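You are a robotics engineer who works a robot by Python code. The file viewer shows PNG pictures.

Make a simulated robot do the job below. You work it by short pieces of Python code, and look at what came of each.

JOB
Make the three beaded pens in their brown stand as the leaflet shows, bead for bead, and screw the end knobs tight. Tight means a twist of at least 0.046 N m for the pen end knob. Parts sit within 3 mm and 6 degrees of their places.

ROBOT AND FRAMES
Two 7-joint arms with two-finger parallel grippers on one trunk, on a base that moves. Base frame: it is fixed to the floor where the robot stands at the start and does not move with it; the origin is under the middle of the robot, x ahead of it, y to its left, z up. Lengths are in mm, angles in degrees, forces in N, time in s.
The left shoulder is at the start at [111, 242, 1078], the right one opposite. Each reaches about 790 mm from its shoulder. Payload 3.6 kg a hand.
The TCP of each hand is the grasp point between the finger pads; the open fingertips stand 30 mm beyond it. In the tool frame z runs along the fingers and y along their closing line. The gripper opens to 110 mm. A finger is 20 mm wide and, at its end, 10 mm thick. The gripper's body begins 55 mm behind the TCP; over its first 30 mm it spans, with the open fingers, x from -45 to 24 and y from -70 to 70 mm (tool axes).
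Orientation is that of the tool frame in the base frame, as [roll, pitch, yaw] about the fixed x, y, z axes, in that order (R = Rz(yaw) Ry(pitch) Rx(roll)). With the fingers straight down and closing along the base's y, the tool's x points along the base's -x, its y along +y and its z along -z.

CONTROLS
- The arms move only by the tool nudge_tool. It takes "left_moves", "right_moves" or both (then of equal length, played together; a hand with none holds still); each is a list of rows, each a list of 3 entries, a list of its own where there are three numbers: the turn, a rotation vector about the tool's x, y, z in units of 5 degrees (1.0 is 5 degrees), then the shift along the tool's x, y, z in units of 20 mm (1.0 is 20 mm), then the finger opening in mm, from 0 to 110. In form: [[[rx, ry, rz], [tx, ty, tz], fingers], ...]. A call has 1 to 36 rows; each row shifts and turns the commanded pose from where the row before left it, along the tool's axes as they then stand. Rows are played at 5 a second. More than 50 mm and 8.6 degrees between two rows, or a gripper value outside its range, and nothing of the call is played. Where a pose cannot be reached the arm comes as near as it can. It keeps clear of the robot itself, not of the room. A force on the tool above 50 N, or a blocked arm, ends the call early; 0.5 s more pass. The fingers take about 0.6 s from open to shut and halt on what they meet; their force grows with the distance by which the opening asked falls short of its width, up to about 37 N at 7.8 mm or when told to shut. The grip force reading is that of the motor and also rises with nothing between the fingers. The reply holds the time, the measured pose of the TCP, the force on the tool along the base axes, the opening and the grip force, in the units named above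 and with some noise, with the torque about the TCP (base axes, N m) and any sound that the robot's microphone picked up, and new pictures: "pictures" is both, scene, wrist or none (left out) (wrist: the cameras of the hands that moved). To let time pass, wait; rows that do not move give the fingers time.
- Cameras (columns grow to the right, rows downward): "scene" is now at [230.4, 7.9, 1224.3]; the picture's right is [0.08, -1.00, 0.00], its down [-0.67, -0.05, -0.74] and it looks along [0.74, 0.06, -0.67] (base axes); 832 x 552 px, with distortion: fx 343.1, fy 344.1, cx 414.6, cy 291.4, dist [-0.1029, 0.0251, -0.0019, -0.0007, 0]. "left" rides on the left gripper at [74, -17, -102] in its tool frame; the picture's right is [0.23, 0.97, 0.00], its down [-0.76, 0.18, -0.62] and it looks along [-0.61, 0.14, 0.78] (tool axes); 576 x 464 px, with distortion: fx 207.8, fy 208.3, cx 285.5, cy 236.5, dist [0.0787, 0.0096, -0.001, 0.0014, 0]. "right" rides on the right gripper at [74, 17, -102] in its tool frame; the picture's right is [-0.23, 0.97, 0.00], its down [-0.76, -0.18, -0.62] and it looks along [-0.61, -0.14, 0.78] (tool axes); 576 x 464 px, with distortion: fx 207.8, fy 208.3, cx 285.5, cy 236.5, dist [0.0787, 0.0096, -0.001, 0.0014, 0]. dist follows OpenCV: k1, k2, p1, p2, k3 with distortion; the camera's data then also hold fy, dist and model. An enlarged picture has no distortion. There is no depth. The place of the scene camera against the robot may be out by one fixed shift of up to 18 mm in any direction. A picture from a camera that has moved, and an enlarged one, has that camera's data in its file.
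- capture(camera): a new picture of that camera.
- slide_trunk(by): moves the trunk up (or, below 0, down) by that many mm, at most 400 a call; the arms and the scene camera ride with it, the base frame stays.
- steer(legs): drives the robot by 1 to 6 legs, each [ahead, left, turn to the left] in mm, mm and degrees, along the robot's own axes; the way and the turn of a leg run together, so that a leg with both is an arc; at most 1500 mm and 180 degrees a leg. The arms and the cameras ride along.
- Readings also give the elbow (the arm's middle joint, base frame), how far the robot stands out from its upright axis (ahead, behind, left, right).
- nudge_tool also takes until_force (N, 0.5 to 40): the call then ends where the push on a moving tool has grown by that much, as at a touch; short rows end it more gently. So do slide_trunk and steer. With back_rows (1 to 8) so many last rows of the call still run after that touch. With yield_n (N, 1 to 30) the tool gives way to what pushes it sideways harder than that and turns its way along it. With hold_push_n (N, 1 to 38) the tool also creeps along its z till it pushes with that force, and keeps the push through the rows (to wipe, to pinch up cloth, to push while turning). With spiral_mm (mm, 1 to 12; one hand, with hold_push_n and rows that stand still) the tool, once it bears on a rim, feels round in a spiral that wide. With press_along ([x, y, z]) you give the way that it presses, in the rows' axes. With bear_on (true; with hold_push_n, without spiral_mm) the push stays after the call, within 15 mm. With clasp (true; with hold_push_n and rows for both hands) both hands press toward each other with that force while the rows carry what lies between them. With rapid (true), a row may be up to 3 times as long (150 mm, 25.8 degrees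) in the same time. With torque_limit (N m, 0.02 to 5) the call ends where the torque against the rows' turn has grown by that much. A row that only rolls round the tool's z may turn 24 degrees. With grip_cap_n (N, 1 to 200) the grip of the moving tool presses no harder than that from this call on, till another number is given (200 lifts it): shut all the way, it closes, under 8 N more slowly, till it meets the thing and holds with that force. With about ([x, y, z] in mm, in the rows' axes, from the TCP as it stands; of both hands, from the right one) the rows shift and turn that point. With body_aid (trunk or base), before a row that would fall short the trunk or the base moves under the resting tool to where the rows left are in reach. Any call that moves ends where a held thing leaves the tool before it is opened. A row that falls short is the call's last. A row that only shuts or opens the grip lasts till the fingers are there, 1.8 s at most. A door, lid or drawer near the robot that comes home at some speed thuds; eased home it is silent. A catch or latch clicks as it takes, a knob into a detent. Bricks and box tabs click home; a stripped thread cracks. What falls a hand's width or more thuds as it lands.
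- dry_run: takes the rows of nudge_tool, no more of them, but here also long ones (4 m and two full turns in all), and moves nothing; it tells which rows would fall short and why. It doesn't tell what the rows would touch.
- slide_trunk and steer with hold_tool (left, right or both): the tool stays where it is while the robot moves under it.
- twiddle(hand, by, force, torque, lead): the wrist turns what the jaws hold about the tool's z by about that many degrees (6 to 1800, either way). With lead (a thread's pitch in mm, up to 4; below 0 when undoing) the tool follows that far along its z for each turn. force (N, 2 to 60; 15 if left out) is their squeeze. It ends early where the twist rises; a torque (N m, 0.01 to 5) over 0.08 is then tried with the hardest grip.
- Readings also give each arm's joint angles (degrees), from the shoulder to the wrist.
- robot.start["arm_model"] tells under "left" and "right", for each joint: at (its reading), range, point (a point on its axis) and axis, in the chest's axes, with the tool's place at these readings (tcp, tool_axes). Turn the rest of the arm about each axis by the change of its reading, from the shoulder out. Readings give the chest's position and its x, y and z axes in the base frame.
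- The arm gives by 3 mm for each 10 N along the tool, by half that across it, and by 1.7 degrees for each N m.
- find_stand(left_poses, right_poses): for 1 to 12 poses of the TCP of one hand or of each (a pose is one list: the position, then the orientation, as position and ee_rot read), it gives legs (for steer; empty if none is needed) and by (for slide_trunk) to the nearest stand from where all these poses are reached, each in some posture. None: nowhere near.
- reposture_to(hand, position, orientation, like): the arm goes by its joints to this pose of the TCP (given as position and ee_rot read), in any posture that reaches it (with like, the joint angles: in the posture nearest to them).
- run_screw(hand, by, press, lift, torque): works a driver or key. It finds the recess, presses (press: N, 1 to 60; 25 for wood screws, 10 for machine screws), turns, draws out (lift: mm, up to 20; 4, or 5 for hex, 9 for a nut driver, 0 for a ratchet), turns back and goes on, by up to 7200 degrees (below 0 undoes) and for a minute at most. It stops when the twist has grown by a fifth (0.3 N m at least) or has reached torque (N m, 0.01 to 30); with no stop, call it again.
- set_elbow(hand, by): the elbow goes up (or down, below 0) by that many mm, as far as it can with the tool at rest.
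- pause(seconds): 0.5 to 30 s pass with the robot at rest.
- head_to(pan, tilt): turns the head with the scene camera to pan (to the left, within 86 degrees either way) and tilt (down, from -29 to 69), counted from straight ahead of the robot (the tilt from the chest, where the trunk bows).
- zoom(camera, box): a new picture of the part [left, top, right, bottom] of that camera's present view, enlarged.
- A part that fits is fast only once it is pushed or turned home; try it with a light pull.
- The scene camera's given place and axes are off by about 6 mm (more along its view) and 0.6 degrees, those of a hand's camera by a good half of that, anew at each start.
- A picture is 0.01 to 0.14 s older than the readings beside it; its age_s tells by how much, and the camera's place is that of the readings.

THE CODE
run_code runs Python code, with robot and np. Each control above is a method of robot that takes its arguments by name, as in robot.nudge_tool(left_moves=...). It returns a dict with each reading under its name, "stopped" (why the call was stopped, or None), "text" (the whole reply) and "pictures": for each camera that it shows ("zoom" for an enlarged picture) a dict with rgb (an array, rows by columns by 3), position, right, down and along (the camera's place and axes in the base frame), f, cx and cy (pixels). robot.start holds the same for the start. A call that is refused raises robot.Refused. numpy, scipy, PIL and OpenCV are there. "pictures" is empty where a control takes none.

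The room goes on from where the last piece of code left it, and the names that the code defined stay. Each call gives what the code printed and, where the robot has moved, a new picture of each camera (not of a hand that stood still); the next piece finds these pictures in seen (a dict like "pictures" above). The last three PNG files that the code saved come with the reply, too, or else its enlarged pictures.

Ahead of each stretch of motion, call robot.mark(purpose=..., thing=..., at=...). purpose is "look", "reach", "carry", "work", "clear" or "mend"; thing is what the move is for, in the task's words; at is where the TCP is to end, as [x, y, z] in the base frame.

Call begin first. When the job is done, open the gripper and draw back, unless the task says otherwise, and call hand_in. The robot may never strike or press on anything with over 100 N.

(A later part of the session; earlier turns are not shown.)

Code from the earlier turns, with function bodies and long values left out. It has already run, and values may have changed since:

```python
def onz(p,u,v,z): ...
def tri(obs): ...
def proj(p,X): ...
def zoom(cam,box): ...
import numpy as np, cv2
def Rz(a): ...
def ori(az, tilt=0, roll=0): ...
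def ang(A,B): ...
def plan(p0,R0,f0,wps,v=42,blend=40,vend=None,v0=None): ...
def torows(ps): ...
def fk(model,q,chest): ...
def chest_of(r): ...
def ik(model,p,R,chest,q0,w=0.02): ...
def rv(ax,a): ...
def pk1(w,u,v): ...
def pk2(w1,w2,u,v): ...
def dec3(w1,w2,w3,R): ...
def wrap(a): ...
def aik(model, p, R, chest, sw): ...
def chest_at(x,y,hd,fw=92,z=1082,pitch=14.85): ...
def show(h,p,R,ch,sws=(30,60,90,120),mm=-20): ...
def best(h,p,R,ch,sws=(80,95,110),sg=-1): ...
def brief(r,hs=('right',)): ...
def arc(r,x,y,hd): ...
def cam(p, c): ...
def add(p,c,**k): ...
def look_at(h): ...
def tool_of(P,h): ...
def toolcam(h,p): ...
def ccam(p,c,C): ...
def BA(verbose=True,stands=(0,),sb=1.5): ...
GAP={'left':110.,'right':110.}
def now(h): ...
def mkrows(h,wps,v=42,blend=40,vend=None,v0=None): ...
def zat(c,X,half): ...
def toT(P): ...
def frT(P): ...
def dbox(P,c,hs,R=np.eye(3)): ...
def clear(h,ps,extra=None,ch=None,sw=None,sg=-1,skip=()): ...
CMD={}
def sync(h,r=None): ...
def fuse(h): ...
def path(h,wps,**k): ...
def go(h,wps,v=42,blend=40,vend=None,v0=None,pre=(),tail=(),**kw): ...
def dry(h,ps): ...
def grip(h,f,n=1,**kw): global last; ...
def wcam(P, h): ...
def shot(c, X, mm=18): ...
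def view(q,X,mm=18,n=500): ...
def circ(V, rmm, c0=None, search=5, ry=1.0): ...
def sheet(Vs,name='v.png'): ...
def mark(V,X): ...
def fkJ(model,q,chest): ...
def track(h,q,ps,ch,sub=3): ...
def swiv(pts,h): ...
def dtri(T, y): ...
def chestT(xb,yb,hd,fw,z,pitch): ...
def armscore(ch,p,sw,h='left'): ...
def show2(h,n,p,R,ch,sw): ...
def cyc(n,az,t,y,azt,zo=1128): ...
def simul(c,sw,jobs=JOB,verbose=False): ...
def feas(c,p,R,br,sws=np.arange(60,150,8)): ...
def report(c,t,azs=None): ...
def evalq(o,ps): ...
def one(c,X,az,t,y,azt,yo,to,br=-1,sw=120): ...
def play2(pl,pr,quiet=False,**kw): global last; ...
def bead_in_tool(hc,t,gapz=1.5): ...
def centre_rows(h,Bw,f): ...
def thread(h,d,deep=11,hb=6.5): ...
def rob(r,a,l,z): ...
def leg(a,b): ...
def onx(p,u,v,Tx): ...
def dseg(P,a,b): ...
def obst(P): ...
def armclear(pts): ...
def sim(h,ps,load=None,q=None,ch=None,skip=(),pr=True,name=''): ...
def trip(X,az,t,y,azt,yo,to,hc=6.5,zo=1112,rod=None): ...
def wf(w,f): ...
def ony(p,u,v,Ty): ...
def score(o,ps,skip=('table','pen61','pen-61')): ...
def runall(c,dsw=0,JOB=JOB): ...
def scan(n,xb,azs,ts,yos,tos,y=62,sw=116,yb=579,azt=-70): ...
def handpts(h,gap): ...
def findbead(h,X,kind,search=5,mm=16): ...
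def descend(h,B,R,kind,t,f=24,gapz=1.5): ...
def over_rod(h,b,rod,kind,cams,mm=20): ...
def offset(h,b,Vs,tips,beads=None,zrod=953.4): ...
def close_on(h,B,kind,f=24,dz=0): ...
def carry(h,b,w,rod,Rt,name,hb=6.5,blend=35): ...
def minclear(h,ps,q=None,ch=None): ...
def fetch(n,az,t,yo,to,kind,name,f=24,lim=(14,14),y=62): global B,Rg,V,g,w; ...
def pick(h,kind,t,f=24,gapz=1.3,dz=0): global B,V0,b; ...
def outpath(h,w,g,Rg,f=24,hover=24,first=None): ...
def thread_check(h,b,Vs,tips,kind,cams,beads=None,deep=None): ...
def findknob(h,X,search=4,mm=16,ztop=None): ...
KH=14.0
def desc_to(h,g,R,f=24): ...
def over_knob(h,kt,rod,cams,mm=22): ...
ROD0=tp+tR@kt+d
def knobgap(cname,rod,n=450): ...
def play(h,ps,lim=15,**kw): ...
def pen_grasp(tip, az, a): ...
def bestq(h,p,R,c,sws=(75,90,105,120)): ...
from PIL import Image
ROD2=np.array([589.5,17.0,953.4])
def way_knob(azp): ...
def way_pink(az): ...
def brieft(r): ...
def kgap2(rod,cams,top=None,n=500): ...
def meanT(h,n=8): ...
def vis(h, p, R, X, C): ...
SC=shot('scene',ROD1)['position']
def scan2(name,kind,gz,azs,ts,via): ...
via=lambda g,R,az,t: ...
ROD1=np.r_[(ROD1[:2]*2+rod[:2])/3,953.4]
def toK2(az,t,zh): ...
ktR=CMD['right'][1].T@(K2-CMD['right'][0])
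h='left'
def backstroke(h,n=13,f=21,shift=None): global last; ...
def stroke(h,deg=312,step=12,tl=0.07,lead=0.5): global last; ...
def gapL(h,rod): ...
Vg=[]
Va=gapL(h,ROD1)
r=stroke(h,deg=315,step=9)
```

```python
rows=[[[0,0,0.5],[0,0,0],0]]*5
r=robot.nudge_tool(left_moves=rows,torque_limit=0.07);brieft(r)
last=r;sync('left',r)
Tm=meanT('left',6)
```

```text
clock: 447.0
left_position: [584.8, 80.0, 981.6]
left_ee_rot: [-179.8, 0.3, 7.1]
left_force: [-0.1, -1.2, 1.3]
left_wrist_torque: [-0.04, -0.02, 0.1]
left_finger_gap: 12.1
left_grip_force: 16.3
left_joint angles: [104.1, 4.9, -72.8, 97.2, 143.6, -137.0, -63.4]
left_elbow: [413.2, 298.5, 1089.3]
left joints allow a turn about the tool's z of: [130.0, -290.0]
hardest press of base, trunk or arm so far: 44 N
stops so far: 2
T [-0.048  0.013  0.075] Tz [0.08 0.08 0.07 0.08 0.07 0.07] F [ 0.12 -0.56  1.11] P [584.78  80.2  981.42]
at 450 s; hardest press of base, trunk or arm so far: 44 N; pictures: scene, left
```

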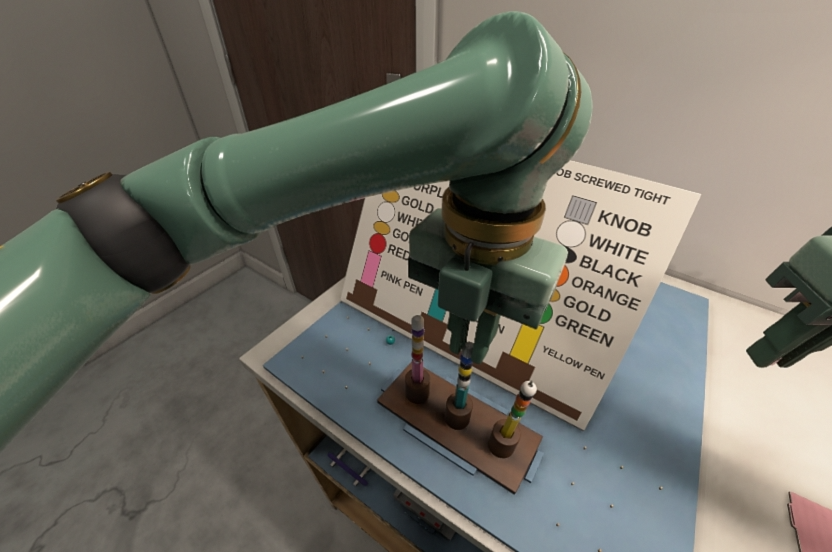

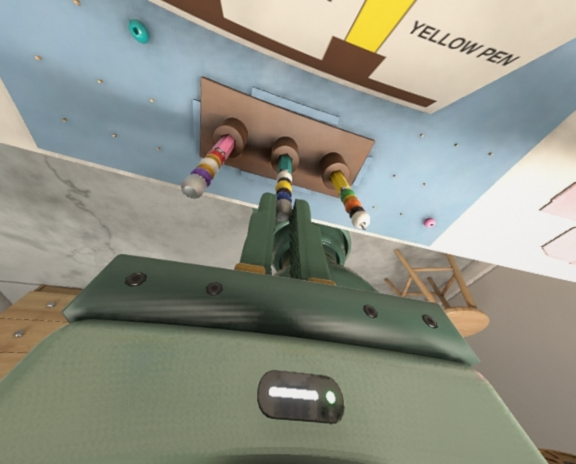

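```python
Vs=[]
for k in('scene','left'):
    V=view(shot(k,ROD2),ROD2,14,n=400);mark(V,ROD2);Vs.append(V)
sheet(Vs)
ch=chest_of(last);rp,rR=CMD['right']
for azt in(160,215):
    Rt=ori(azt,6);th=ROD2+[0,0,KH+8]-Rt@ktR
    pr=plan(rp,rR,0,[(np.array([660,-75,1030.]),ori((38+azt)/2,6),0),(th+[6,-8,26],ori(azt-15,6),0),(th+[0,0,10],Rt,0),(th,Rt,0)],blend=25,vend=6)
    sim('right',pr,[np.array([0,0,33.])]);q=track('right',last['right_joint angles'],pr,ch)[-1][0]
    print('vis',vis('right',th,Rt,ROD2,SC),vis('right',th,Rt,ROD2+[0,0,22],SC))
    cone=[(ROD2+[0,0,KH-3]-ori(a,6)@ktR,ori(a,6),0) for a in range(azt,-21,-10)]
    o=track('right',q,cone,ch,sub=1)
    for x,c in list(zip(o,range(azt-10,-21,-10)))[::-4][::-1]:print('    ',c,np.round(x[0]),'%.1f'%x[2],np.round(x[1][3]),round(min(armclear(x[1]).values())))
    back=[(ROD2+[0,0,29],ori(a,0),0) for a in range(-20,321,10)]
    o=track('right',o[-1][0],back,ch,sub=1)
    for x,c in list(zip(o,range(-10,321,10)))[::-5][::-1]:print('  b ',c,np.round(x[0]),'%.1f'%x[2],np.round(x[1][3]),round(min(armclear(x[1]).values())))
```

```text
right 18 rows; arm {} err 0.0 sw 84 [110, 33, -75, 119, 148, -121, 6] {'load-pen-61': (6.4, 17), 'hand-pen-61': (8.9, 17)}
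vis (np.float64(25.3), np.float64(125.5)) (np.float64(16.5), np.float64(115.3))
     140 [ 111.   34.  -79.  122.  143. -115.   23.] 0.0 [ 742. -247. 1118.] 121
     100 [ 119.   35.  -87.  125.  137. -105.   59.] 0.0 [ 737. -255. 1152.] 140
     60 [129.  33. -96. 126. 135. -98.  96.] 0.0 [ 724. -252. 1192.] 159
     20 [ 138.   28. -106.  125.  137.  -91.  132.] 0.0 [ 703. -239. 1234.] 179
     -20 [ 147.   22. -115.  122.  142.  -85.  164.] 0.0 [ 675. -225. 1271.] 194
  b  20 [ 136.   29. -105.  121.  142.  -93.  128.] 0.0 [ 710. -242. 1222.] 163
  b  70 [ 126.   31.  -94.  121.  142. -105.   87.] 0.0 [ 727. -238. 1180.] 144
  b  120 [ 116.   31.  -84.  121.  144. -117.   46.] 0.0 [ 737. -230. 1139.] 126
  b  170 [ 106.   29.  -74.  121.  148. -131.    6.] 0.0 [ 740. -219. 1098.] 109
  b  220 [  98.   26.  -65.  121.  156. -147.  -31.] 0.0 [ 737. -206. 1061.] 94
  b  270 [  95.   24.  -61.  121.  163. -157.  -72.] 0.0 [ 733. -198. 1043.] 87
  b  320 [  95.   24.  -61.  121.  163. -157. -122.] 0.0 [ 733. -198. 1043.] 87
 right 25 rows; arm {} err 0.0 sw 78 [104, 27, -70, 116, 158, -139, -35] {'load-pen-61': (6.4, 24), 'hand-pen-61': (8.8, 24)}
vis (np.float64(26.2), np.float64(127.4)) (np.float64(17.3), np.float64(116.5))
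     185 [ 105.   30.  -73.  118.  150. -128.  -14.] 0.0 [ 742. -227. 1092.] 104
     145 [ 111.   34.  -79.  121.  143. -115.   18.] 0.0 [ 742. -246. 1117.] 120
     105 [ 119.   35.  -87.  125.  138. -105.   53.] 0.0 [ 737. -256. 1151.] 139
     65 [129.  33. -96. 126. 135. -98.  91.] 0.0 [ 725. -253. 1190.] 158
     25 [ 138.   29. -105.  125.  136.  -91.  127.] 0.0 [ 704. -241. 1232.] 178
     -15 [ 147.   23. -115.  122.  142.  -85.  160.] 0.0 [ 676. -227. 1270.] 194
  b  20 [ 136.   29. -106.  121.  142.  -92.  127.] 0.0 [ 708. -242. 1225.] 164
  b  70 [ 126.   31.  -95.  121.  142. -104.   86.] 0.0 [ 726. -238. 1183.] 145
  b  120 [ 117.   31.  -84.  121.  144. -116.   45.] 0.0 [ 736. -230. 1142.] 128
  b  170 [ 107.   29.  -74.  121.  148. -130.    5.] 0.0 [ 740. -220. 1101.] 110
  b  220 [  99.   26.  -65.  121.  155. -146.  -32.] 0.0 [ 737. -207. 1063.] 95
  b  270 [  95.   25.  -61.  121.  162. -156.  -73.] 0.0 [ 734. -199. 1045.] 88
  b  320 [  95.   25.  -61.  121.  162. -156. -123.] 0.0 [ 734. -199. 1045.] 88
at 450 s; hardest press of base, trunk or arm so far: 44 N; pictures: v.png
```

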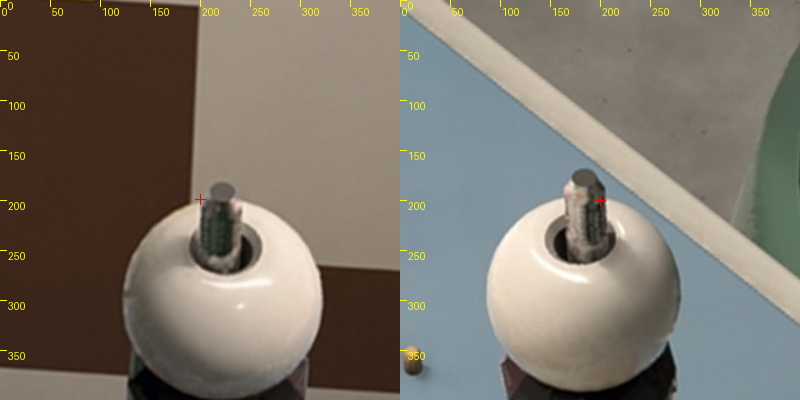

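```python
Xr,e=tri([(Vs[0],222,190),(Vs[1],184,177)]);print(Xr,e)
ROD2=np.r_[Xr[:2],953.4]
Rt=ori(213,6);th=ROD2+[0,0,KH+8]-Rt@ktR
pr=plan(rp,rR,0,[(np.array([660,-75,1030.]),ori(125,6),0),(th+[6,-8,26],ori(198,6),0),(th+[0,0,10],Rt,0),(th,Rt,0)],blend=25,vend=6)
lp,lR=CMD['left']
pl=[(lp,lR,0),(lp,lR,24)]+plan(lp,lR,24,[(lp+[0,0,50],lR,24),(np.array([520,190,1060.]),ori(-150,0),35),(np.array([470,290,1070.]),ori(-125,0),45)],blend=25)[1:]
sim('left',pl);sim('right',pr,[np.array([0,0,33.])]);print([np.round(p[0]) for p in pl[:6]],len(pl),len(pr))
robot.mark(purpose='carry',thing='end knob for the yellow pen',at=(th-[0,0,11]).tolist())
r=play2(pl,pr)
Vs=over_knob('right',ktR,ROD2,('right','scene'));sheet(Vs)
```

```text
[589.69  15.47 954.61] [0.01, 0.01]
 left 11 rows; arm {} err 0.0 sw 87 [125, 45, -81, 108, 162, -136, -42] {'hand-pen0': (4.3, 0), 'hand-pen61': (31.4, 0), 'hand-pen-61': (33.6, 0)}
 right 25 rows; arm {} err 0.0 sw 78 [104, 28, -70, 116, 158, -138, -34] {'load-pen-61': (6.4, 24), 'hand-pen-61': (8.8, 24)}
[array([584.,  81., 981.]), array([584.,  81., 981.]), array([584.,  81., 998.]), array([ 582.,   85., 1026.]), array([ 564.,  115., 1040.]), array([ 545.,  147., 1049.])] 12 26
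left cmd [ 469.88  289.79 1069.71] err [-0.57 -0.94 -1.05] [ 0.1  0.1 -0.1]
right cmd [591.9   17.05 994.22] err [-0.52  0.96 -0.27] [0.39 1.05 0.29]
t=455.5 stop=None
 left p=[470.1, 290.1, 1069.9] rot=[179.7, -0.2, 54.8] F=[0.1, 0.6, 0.0] T=[-0.01, 0.0, 0.0] gap=44.3 gf=0.0
   q=[125.1, 45.5, -82.0, 108.3, 161.2, -134.4, -43.2] E=[222.3, 411.7, 1170.7]
 right p=[592.3, 17.9, 994.5] rot=[179.8, 6.2, 32.9] F=[0.2, -0.1, 0.0] T=[0.05, 0.01, 0.01] gap=12.5 gf=17.5
   q=[108.5, 28.9, -74.5, 115.9, 154.8, -130.9, -40.1] E=[738.6, -216.7, 1110.8]
right top px [252.06 172.87  48.56]
scene top px [236.31 161.65  45.24]
at 455 s; hardest press of base, trunk or arm so far: 44 N; pictures: scene, right, left, v.png
```

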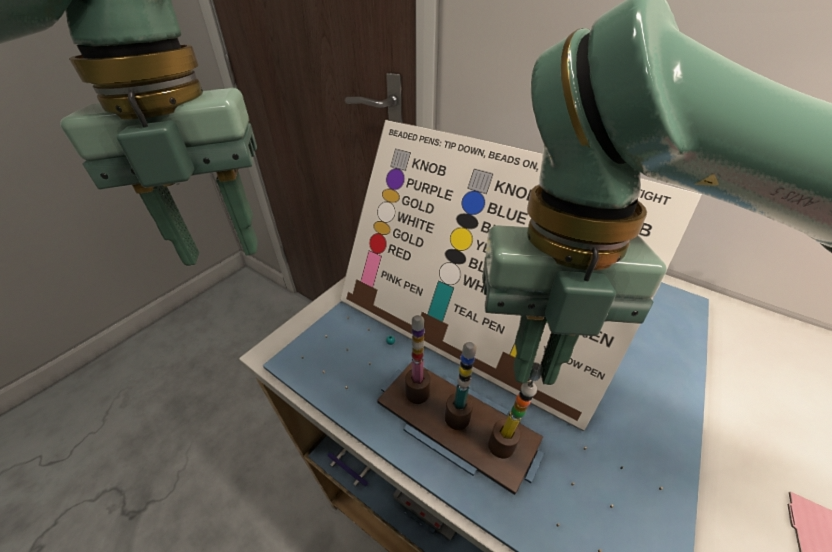

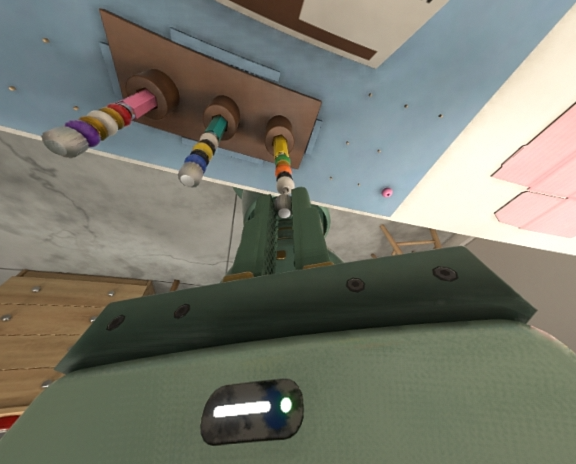

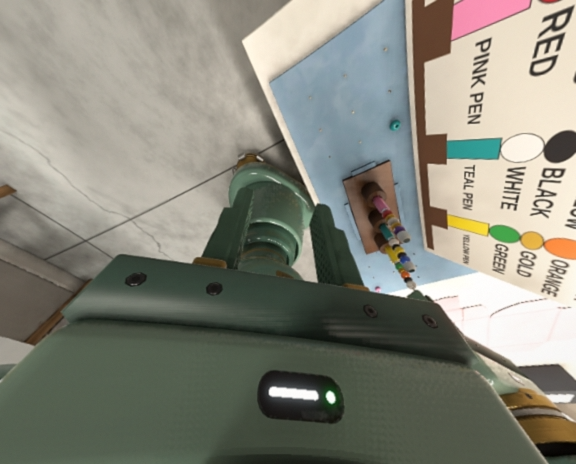

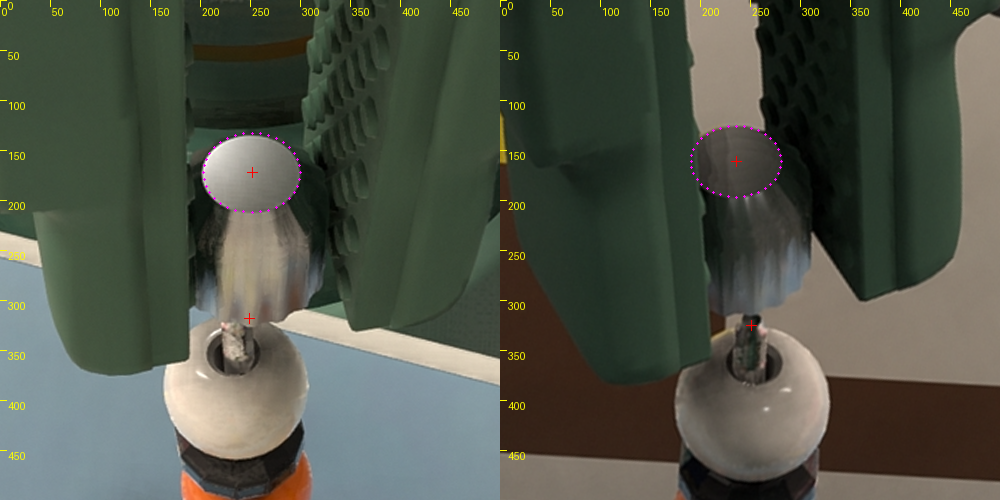

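```python
h='right';d=offset(h,ktR,Vs,[(238,314),(251,317)],[(251.5,173.5),(236.3,161.7)])
assert np.linalg.norm(d[:2])<2.5
tp,tR=CMD[h];z0=tp[2];dd=np.r_[d[:2],0]
ps=[(tp,tR,0)]+[(tp+dd-[0,0,z],tR,0) for z in(3,6,8,10,11.5,13,14.5,16)]
r=play(h,ps,until_force=2.5)
print('went',z0-CMD[h][0][2])
Va=kgap2(ROD2+[0,0,1.5],['right','scene']);sheet(Va)
```

```text
d [  0.09  -1.28 -21.81] res [ 0.02  0.    0.02 -0.  ] hand only [ -0.03  -1.35 -22.  ] rod [589.75  14.37 953.59]
t=457.4 stop=stopped in row 7 (right hand): the force on the tool changed by as much as was asked; the commanded pose now lies on the row's line, as far along as the tool got
 right p=[591.0, 16.1, 982.5] rot=[179.8, 6.2, 32.8] F=[0.5, -0.2, 0.2] T=[0.07, -0.01, 0.0] gap=12.5 gf=17.4
   q=[106.6, 29.3, -74.6, 116.9, 152.7, -130.4, -40.3] E=[738.7, -221.2, 1099.5]
  cmd [591.92  16.46 982.08] err None
went 12.137770016517152
right [241.7 158.7  58.8] [241.7 354.4  87.8]
scene [248.4 144.1  55.3] [249.9 342.1  95.3]
top [590.42  15.42 964.32] [0.26, 0.26] bead [590.68  15.4  940.34] [0.22, 0.22] d [-0.26  0.03 23.98]
at 457 s; hardest press of base, trunk or arm so far: 44 N; pictures: scene, right, v.png
```

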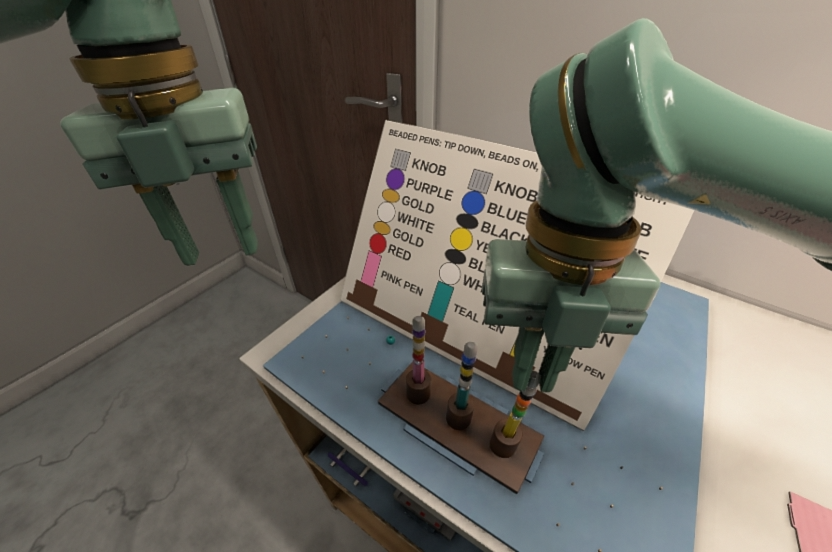

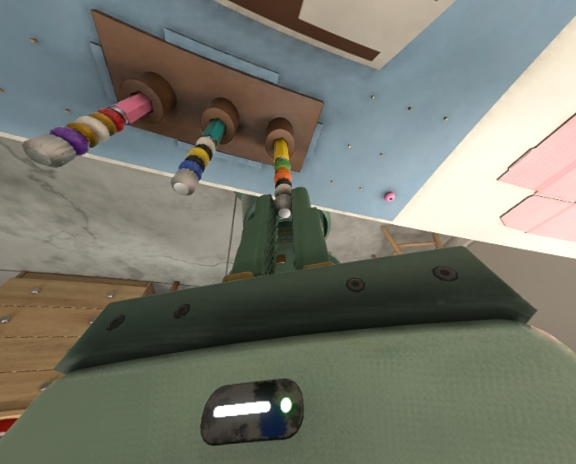

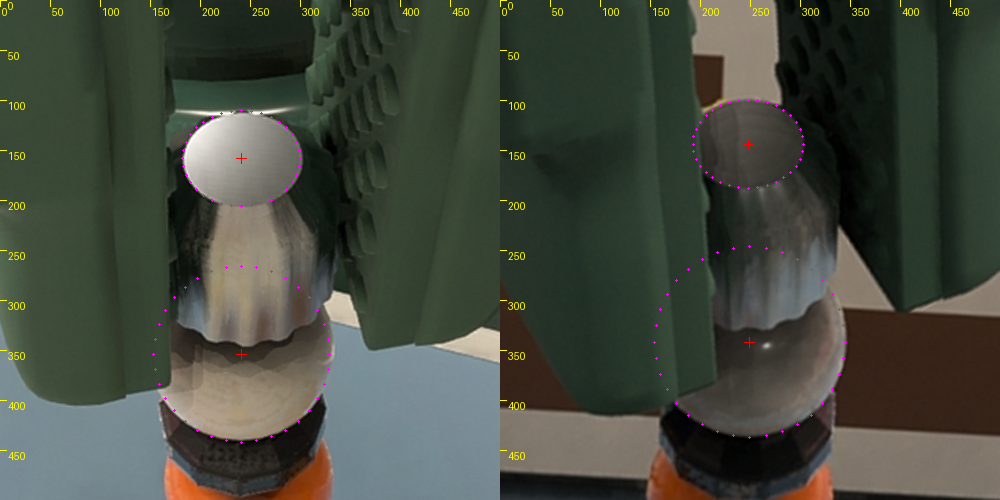

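```python
tp,tR=CMD[h];Kw=tp+tR@ktR
cone=[(tp,tR,0)]+[(Kw-Rz(-a)@tR@ktR,Rz(-a)@tR,0) for a in np.arange(1,27)*8.3]
robot.mark(purpose='work',thing='end knob of the yellow pen',at=(Kw+[0,0,16]).tolist())
r=play(h,cone,hold_push_n=3,torque_limit=0.07)
other='left_';brieft(r);sync(h,r)
Va=kgap2(ROD2+[0,0,1.5],['right','scene']);sheet(Va)
```

```text
t=463.1 stop=None
 right p=[585.6, 15.4, 981.1] rot=[-179.8, 6.2, 177.0] F=[-0.6, 0.9, 1.2] T=[0.05, 0.05, 0.04] gap=12.3 gf=15.9
   q=[150.8, 21.8, -119.1, 123.6, 140.5, -78.2, 144.5] E=[660.5, -230.0, 1283.4]
  cmd [586.33  15.28 981.51] err (array([-1.11, -0.03, -1.31]), array([-1.34,  0.15, -0.98]), array([-0.09, -0.05, -0.03]))
clock: 463.1
right_position: [585.6, 15.4, 981.1]
right_ee_rot: [-179.8, 6.2, 177.0]
right_force: [-0.6, 0.9, 1.2]
right_wrist_torque: [0.05, 0.05, 0.04]
right_finger_gap: 12.3
right_grip_force: 15.9
right_joint angles: [150.8, 21.8, -119.1, 123.6, 140.5, -78.2, 144.5]
right_elbow: [660.5, -230.0, 1283.4]
right joints allow a turn about the tool's z of: [50.0, -360.0]
hardest press of base, trunk or arm so far: 44 N
stops so far: 2
right [262.2 176.1  59.6] [259.5 360.5  91.5]
scene [251.2 166.5  57.1] [252.7 355.7  97.4]
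top [587.81  15.18 964.36] [0.43, 0.43] bead [587.89  15.16 941.76] [0.43, 0.43] d [-0.08  0.02 22.6 ]
at 463 s; hardest press of base, trunk or arm so far: 44 N; pictures: scene, right, v.png
```

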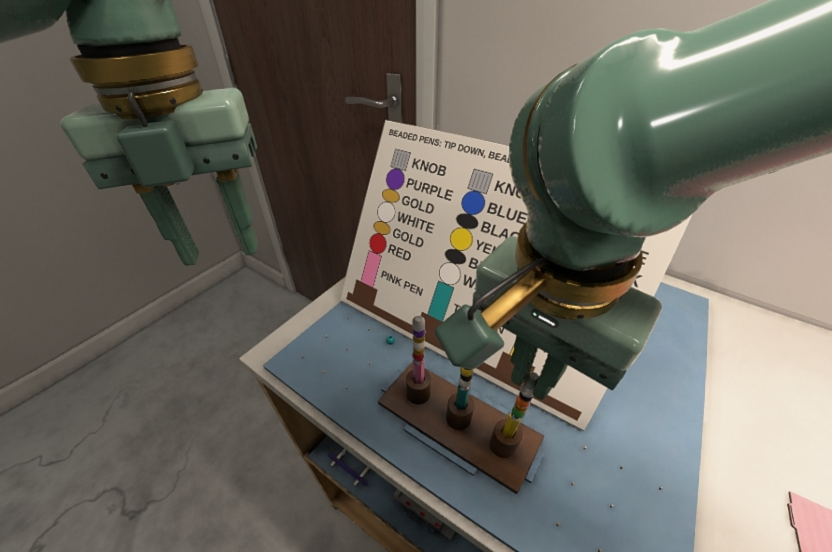

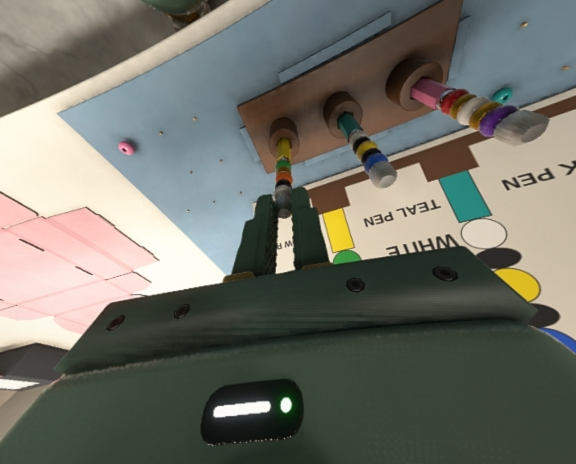

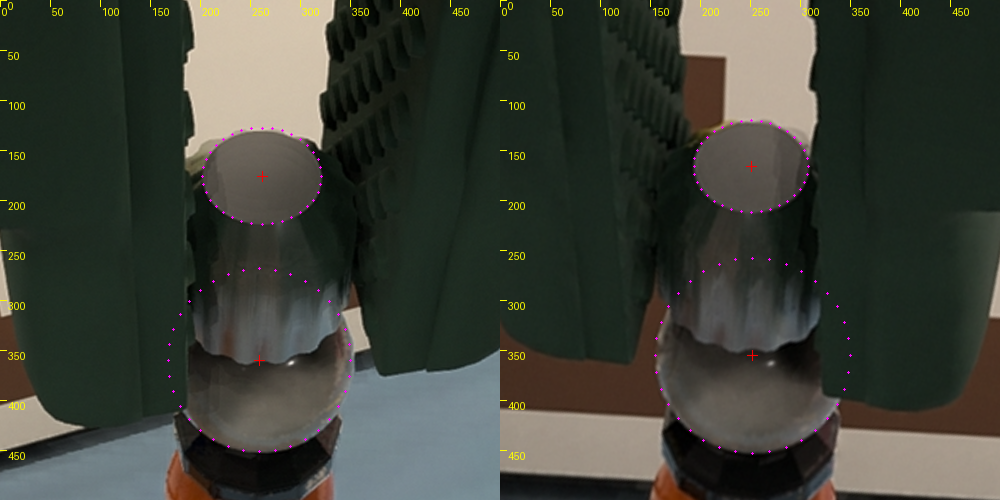

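```python
tp,tR=CMD[h];Kw=tp+tR@ktR;print(Kw)
from scipy.spatial.transform import Rotation as Rot
pn=np.array([Kw[0]+0.3,Kw[1]+0.4,tp[2]+0.6]);az0=np.degrees(np.arctan2(-tR[1,0],-tR[0,0]));Rn=ori(az0+5.5,0)
rv_=np.degrees(Rot.from_matrix(tR.T@Rn).as_rotvec());sh=tR.T@(pn-tp);print(az0,rv_,np.linalg.norm(rv_),sh)
rows=[[[0,0,0],[0,0,0],21],[list(rv_/5),list(sh/20),21]]+[[[0,0,-4.79],[0,0,0],21]]*13
t_=robot.dry_run(right_moves=rows)['text'];print(t_);assert t_.startswith('every')
r=robot.nudge_tool(right_moves=rows);last=r;sync(h,r);GAP[h]=21;brieft(r)
V=gapL(h,ROD2);c=V['marks'][0][1:3];Kt=onz(V,*c,963.8);print(Kt,'in tool',CMD[h][1].T@(Kt-CMD[h][0]))
X=ROD2+[0,0,-2];sheet([V,view(shot('scene',X),X,18)])
```

```text
[588.41  15.08 962.13]
-2.9633209083638907 [-0.43  6.28 -5.5 ] 8.363097606833357 [-3.03  0.32 -0.27]
every row is in reach
clock: 466.8
right_position: [589.2, 15.0, 981.0]
right_ee_rot: [179.7, 0.0, 134.3]
right_force: [0.1, 0.6, -0.4]
right_wrist_torque: [-0.01, -0.05, -0.04]
right_finger_gap: 21.2
right_grip_force: 0.0
right_joint angles: [104.1, 28.9, -71.1, 121.8, 149.4, -134.6, -135.2]
right_elbow: [736.4, -218.3, 1086.7]
right joints allow a turn about the tool's z of: [360.0, -50.0]
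hardest press of base, trunk or arm so far: 44 N
stops so far: 2
px [253.9 166.6  60.4] [250.  322.7  92.8] dy 156.1
[589.11  15.91 963.8 ] in tool [ 0.76  0.04 17.18]
at 467 s; hardest press of base, trunk or arm so far: 44 N; pictures: scene, right, v.png
```

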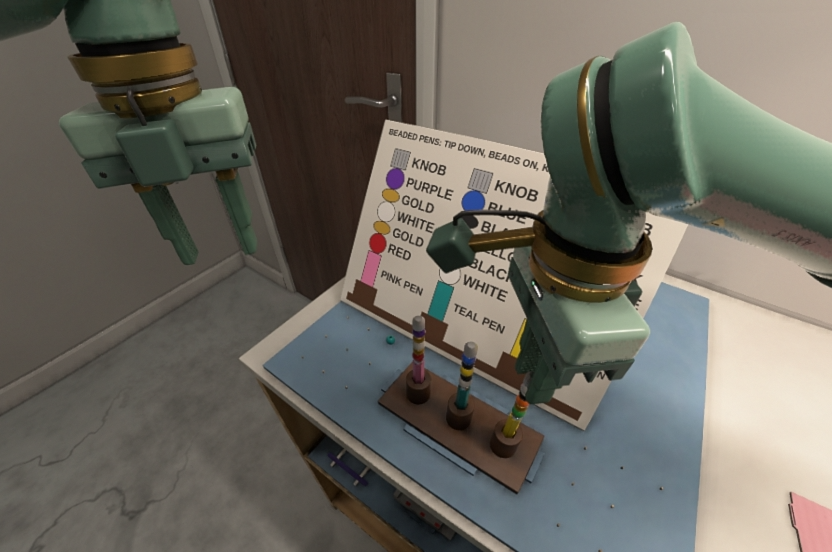

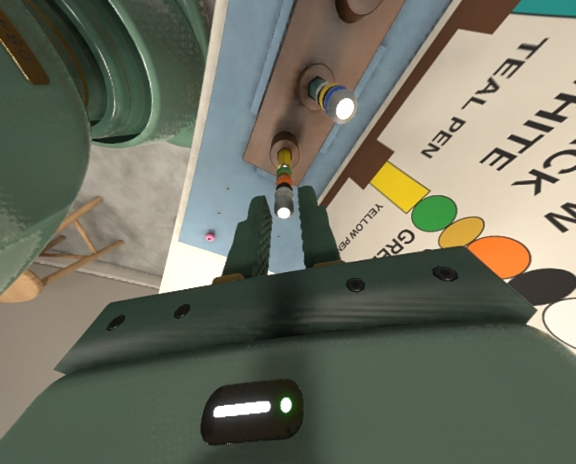

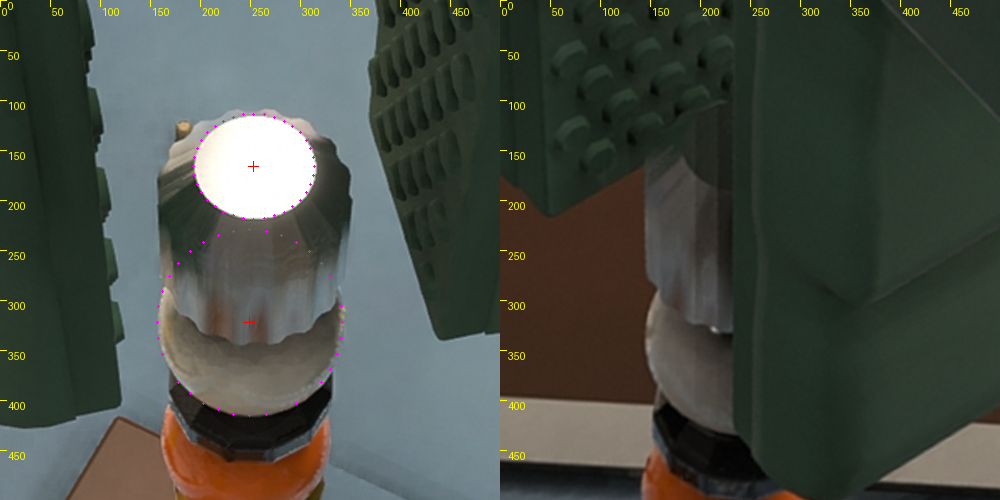

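```python
def backstroke(h,deg=324,f=21):
    global last
    n=int(np.ceil(deg/23.9));rows=[[[0,0,0],[0,0,0],f]]+[[[0,0,-deg/n/5],[0,0,0],f]]*n
    t=robot.dry_run(**{h+'_moves':rows})['text'];assert t.startswith('every row'),t
    r=robot.nudge_tool(**{h+'_moves':rows});last=r;sync(h,r);GAP[h]=f
    print('back',r['stopped'],r[h+'_position'],r[h+'_ee_rot'],r[h+'_joint angles']);return r
Vg=[]
for i in range(3):
    r=stroke(h,deg=324,step=12);print(r[h+'_joint angles'],r[h+'_elbow'])
    if r['stopped'] or np.linalg.norm(r[h+'_force'])>6:break
    backstroke(h);Vg.append(gapL(h,ROD2))
sheet(Vg)
```

```text
grip 12.5 [0.3, 0.0, 0.2]
stroke None turned 324 [589.5, 14.4, 981.7] F [0.7, 1.2, -0.1] T [0.04, 0.01, 0.01] 12.4
!! right joints allow a turn about the tool's z of: [50.0, -360.0]
[150.9, 23.8, -121.9, 121.5, 145.2, -74.8, 143.2] [667.2, -241.7, 1285.3]
back None [588.1, 15.7, 981.9] [179.8, 0.1, 134.2] [103.2, 28.7, -70.5, 121.6, 149.7, -135.7, -134.6]
px [261.6 173.5  60.9] [256.8 330.1  92. ] dy 156.5
grip 12.5 [0.4, -0.4, 1.8]
stroke None turned 324 [589.9, 14.8, 981.2] F [-0.8, 0.0, -1.2] T [0.08, -0.01, 0.01] 12.5
!! right joints allow a turn about the tool's z of: [50.0, -360.0]
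[150.7, 23.8, -121.5, 121.6, 145.0, -75.2, 143.5] [670.1, -240.4, 1284.5]
back None [590.1, 14.4, 980.8] [179.9, 0.1, 134.2] [104.0, 29.0, -71.8, 121.6, 148.7, -133.9, -136.0]
px [256.  176.   59.5] [251.4 327.4  90.8] dy 151.3
grip 12.5 [-0.3, 0.1, 0.3]
stroke None turned 324 [589.1, 14.4, 981.3] F [0.0, 0.7, 0.2] T [0.11, -0.02, 0.01] 12.0
!! right joints allow a turn about the tool's z of: [50.0, -360.0]
[149.9, 24.6, -120.4, 121.7, 144.8, -76.4, 144.8] [667.2, -244.0, 1278.3]
back None [589.8, 14.1, 981.5] [179.9, 0.3, 134.1] [104.1, 28.8, -71.1, 121.6, 149.9, -135.1, -134.8]
px [279.4 171.9  58. ] [266.8 314.7  92.4] dy 142.8
at 499 s; hardest press of base, trunk or arm so far: 44 N; pictures: scene, v.png
```

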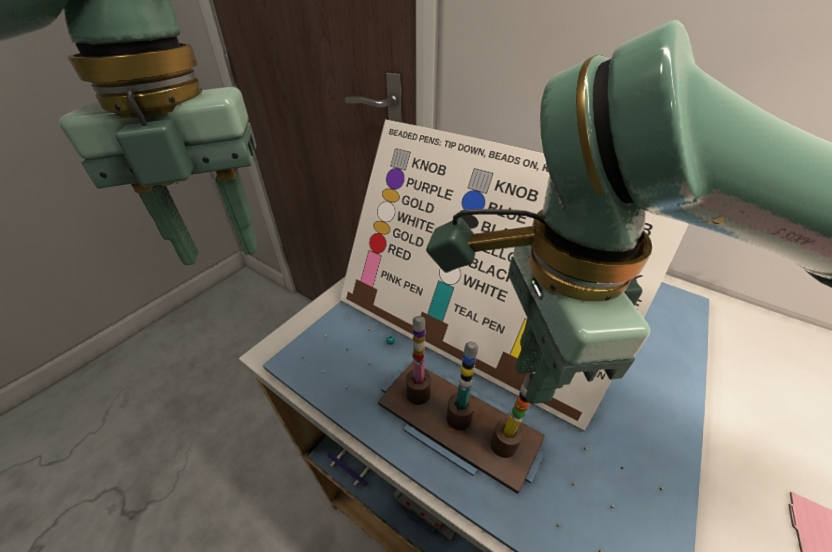

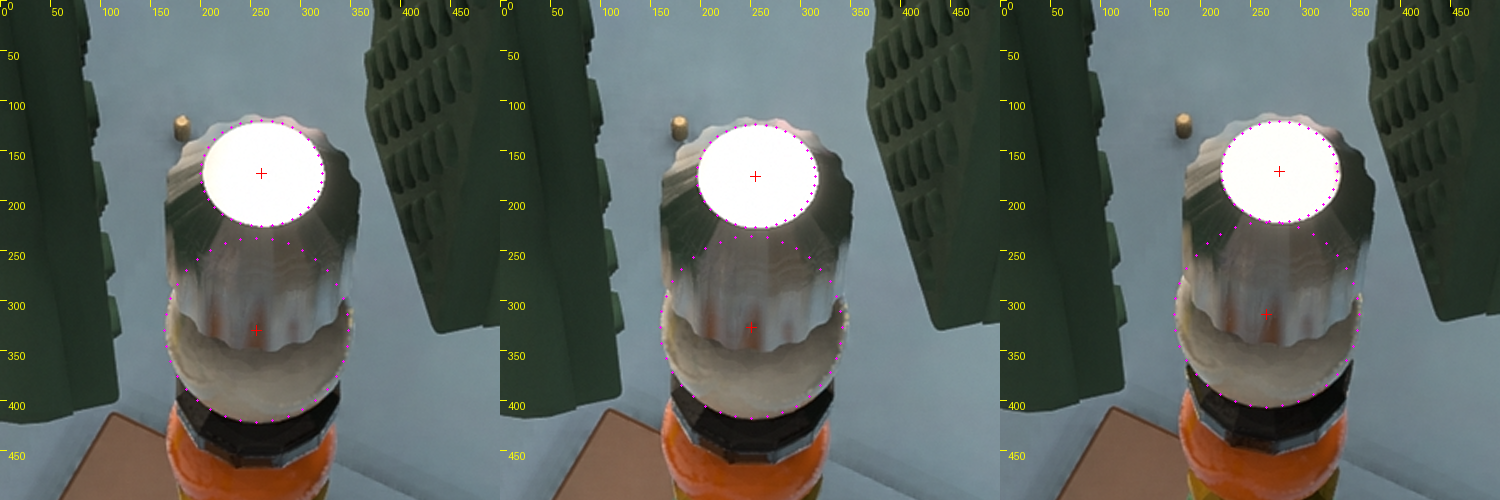

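```python
Hs=np.array([588.5,17.5,852.3]);Vs=[]
for k in('scene','right','left'):
    V=view(shot(k,Hs,22),Hs,22,n=500);el=abs(V['along'][2]);mark(V,Hs)
    c=circ(V,15.6,search=4,ry=el);print(k,c,onz(V,c[0],c[1],852.3));Vs.append(V)
sheet(Vs)
X=np.array([588.5,17,890.]);Vs=[]
for k in('scene','right'):
    V=view(shot(k,X,80),X,80,n=700)
    for z in(852,890,941,962):mark(V,np.r_[X[:2],z])
    Vs.append(V)
sheet(Vs,'w.png');print(CMD[h])
```

```text
scene [251.02 242.67 176.02] [589.24  17.52 852.3 ]
right [236.56 229.02 174.58] [590.51  16.44 852.3 ]
left [262.47 229.73 175.71] [588.08  14.64 852.3 ]
(array([590.1 ,  14.43, 981.38]), array([[-0.7 ,  0.72,  0.  ],
       [ 0.72,  0.7 , -0.  ],
       [-0.01, -0.  , -1.  ]]))
at 499 s; hardest press of base, trunk or arm so far: 44 N; pictures: v.png, w.png
```

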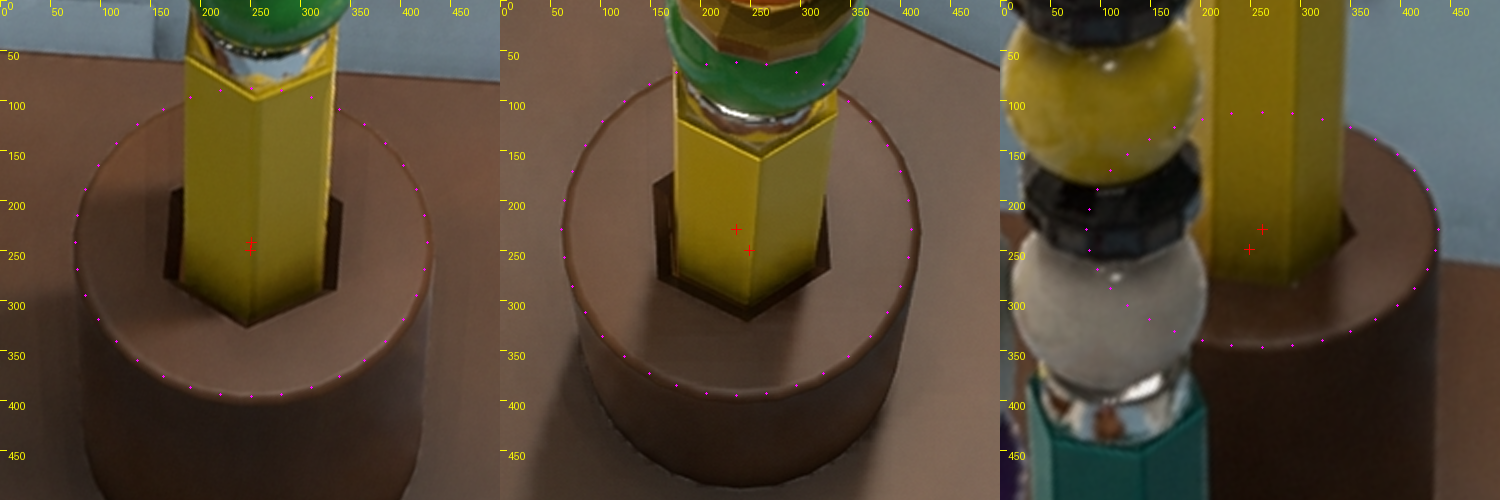

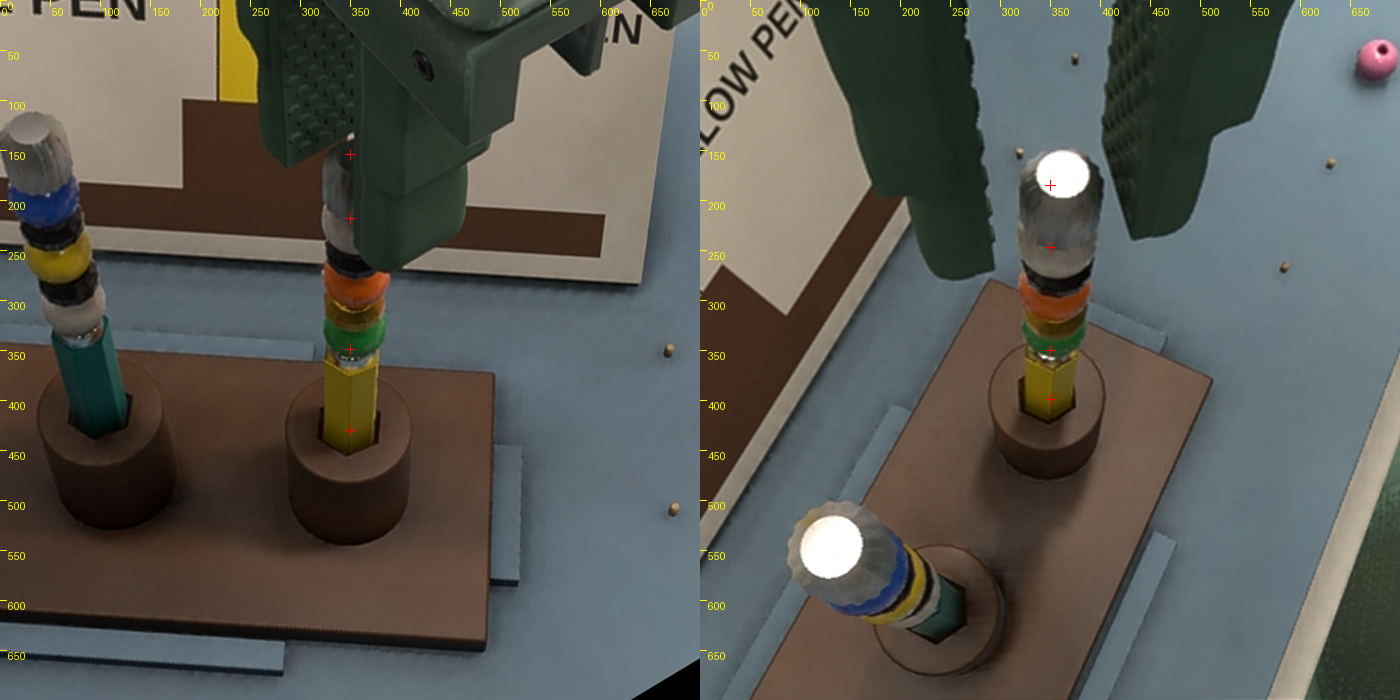

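```python
tp,tR=CMD[h];sh=tR.T@np.array([-0.4,1.2,0])
r=robot.nudge_tool(right_moves=[[[0,0,0],list(sh/20),0],[[0,0,0],[0,0,0],0]],grip_cap_n=18);y0=r['right_ee_rot'][2];print(r['right_finger_gap'],r['right_grip_force'],r['right_force'])
if r['right_grip_force']<14: r=robot.nudge_tool(right_moves=[[[0,0,0],[0,0,0],0]]*2);print(r['right_finger_gap'],r['right_grip_force'])
rows=[[[0,0,9/5],[0,0,0.5*9/360/20],0]]*36
r=robot.nudge_tool(right_moves=rows,torque_limit=0.07);last=r;sync(h,r);GAP[h]=0;brieft(r);print('turned',(y0-r['right_ee_rot'][2])%360)
sheet([gapL(h,ROD2)])
if r['stopped']: Tm=meanT(h,5)
```

```text
12.5 12.8 [0.1, 0.0, 0.6]
12.4 18.5
clock: 508.5
right_position: [589.0, 16.2, 981.9]
right_ee_rot: [180.0, -0.1, -163.5]
right_force: [-0.6, 1.2, 0.3]
right_wrist_torque: [0.09, -0.03, 0.06]
right_finger_gap: 12.3
right_grip_force: 17.2
right_joint angles: [148.2, 25.0, -118.8, 121.2, 144.3, -78.1, 119.5]
right_elbow: [676.8, -238.4, 1272.5]
right joints allow a turn about the tool's z of: [80.0, -350.0]
hardest press of base, trunk or arm so far: 44 N
stops so far: 2
stopped in row 34 (right hand): the torque grew by the amount asked; the commanded pose is now the measured one
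turned 297.3
px [240.7 174.8  60. ] [238.6 319.3  92.7] dy 144.5
T [ 0.034 -0.01   0.03 ] Tz [0.02 0.03 0.02 0.05 0.03] F [-0.08  0.65 -0.01] P [589.46  16.2  981.36]
at 511 s; hardest press of base, trunk or arm so far: 44 N; pictures: scene, right, v.png
```

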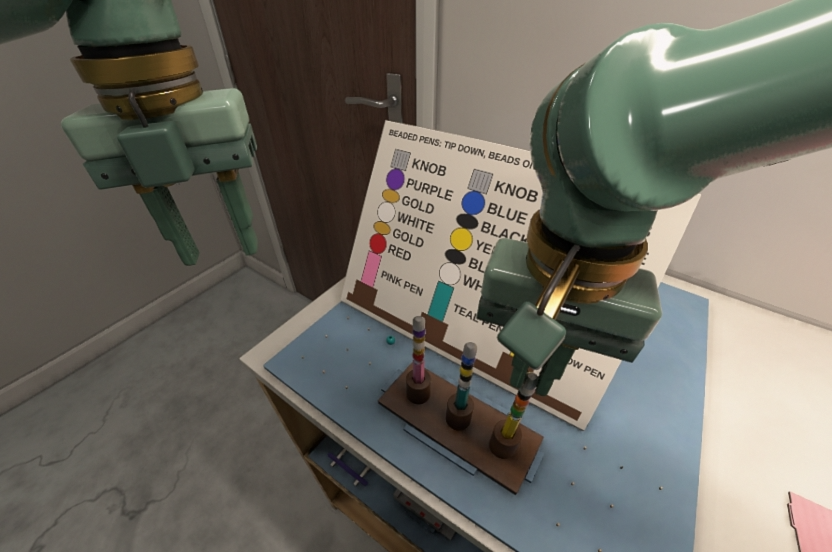

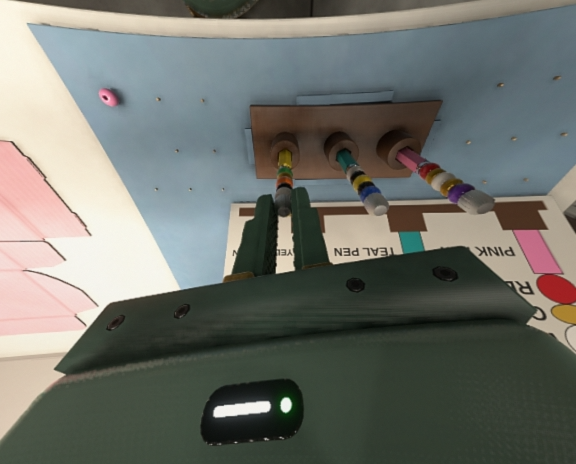

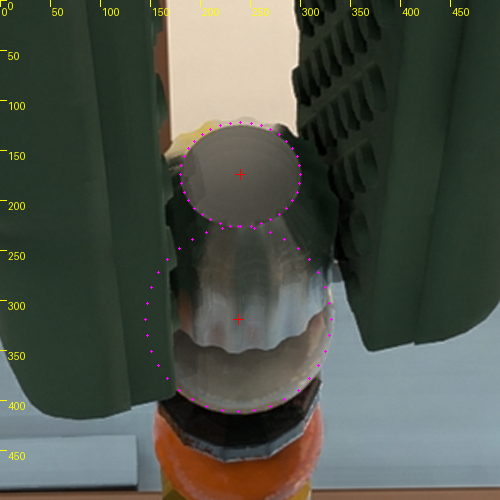

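```python
rows=[[[0,0,0.5],[0,0,0],0]]*5
r=robot.nudge_tool(right_moves=rows,torque_limit=0.075);brieft(r)
last=r;sync(h,r)
Tm=meanT(h,6)
```

```text
clock: 513.7
right_position: [589.9, 16.2, 981.1]
right_ee_rot: [180.0, -0.4, -175.8]
right_force: [-0.5, 0.7, 1.2]
right_wrist_torque: [0.03, 0.05, 0.07]
right_finger_gap: 12.3
right_grip_force: 17.6
right_joint angles: [147.9, 25.1, -118.8, 121.1, 144.4, -78.1, 131.5]
right_elbow: [676.8, -238.4, 1272.5]
right joints allow a turn about the tool's z of: [70.0, -360.0]
hardest press of base, trunk or arm so far: 44 N
stops so far: 2
T [0.042 0.002 0.073] Tz [0.08 0.04 0.07 0.1  0.07 0.08] F [-0.42  0.65  0.41] P [589.73  16.1  981.05]
at 517 s; hardest press of base, trunk or arm so far: 44 N; pictures: scene, right
```

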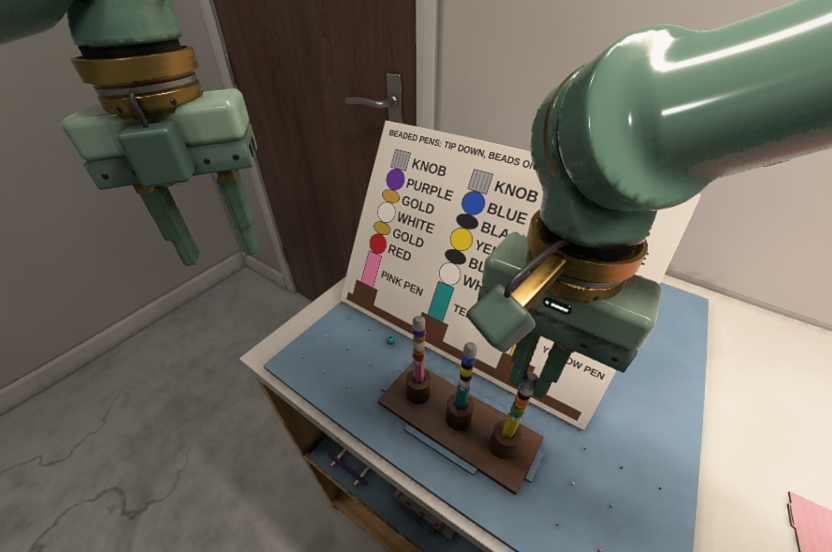

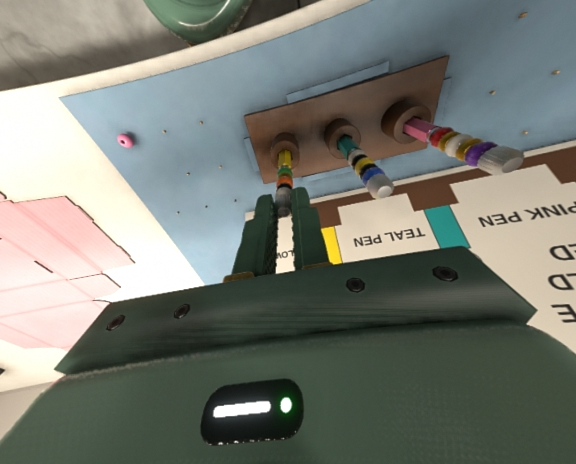

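```python
rp,rR=CMD[h]
pr=[(rp,rR,0),(rp,rR,24)]+plan(rp,rR,24,[(rp+[0,0,52],rR,24),(np.array([650,-80,1060.]),ori(18,0),35),(np.array([710,-170,1075.]),ori(30,0),45)],blend=25)[1:]
sim(h,pr);print(minclear(h,pr),[np.round(p[0]) for p in pr[:5]])
robot.mark(purpose='clear',thing='end knob of the yellow pen',at=[710,-170,1075])
r=play(h,pr)
Vs=[]
for rod in(ROD0,ROD1,ROD2):
    X=rod-[0,0,45];Vs.append(view(shot('scene',X,62),X,62,n=600))
sheet(Vs)
z=zoom('scene',(320,100,720,500));Image.fromarray(z['rgb']).save('w.png')
```

```text
right 10 rows; arm {} err 0.0 sw 96 [164, 65, -123, 120, 163, -122, 97] {'hand-pen-61': (3.9, 0), 'hand-pen0': (34.2, 0)}
(np.float64(183.0185363404186), 99) [array([590.,  17., 981.]), array([590.,  17., 981.]), array([590.,  17., 998.]), array([ 592.,   12., 1027.]), array([ 611.,  -17., 1042.])]
t=519.4 stop=None
 right p=[708.2, -171.0, 1077.3] rot=[179.9, 0.5, -150.4] F=[0.6, 0.5, 0.7] T=[0.03, -0.03, 0.02] gap=44.1 gf=0.0
   q=[163.6, 65.6, -120.6, 120.7, 164.2, -123.8, 99.8] E=[662.5, -452.1, 1203.1]
  cmd [ 708.99 -170.15 1075.92] err (array([-2.23,  0.4 ,  1.37]), array([-1.8, -1. ,  2.3]), array([ 0.27, -0.37, -0.36]))
at 519 s; hardest press of base, trunk or arm so far: 44 N; pictures: scene, right, v.png, w.png
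```

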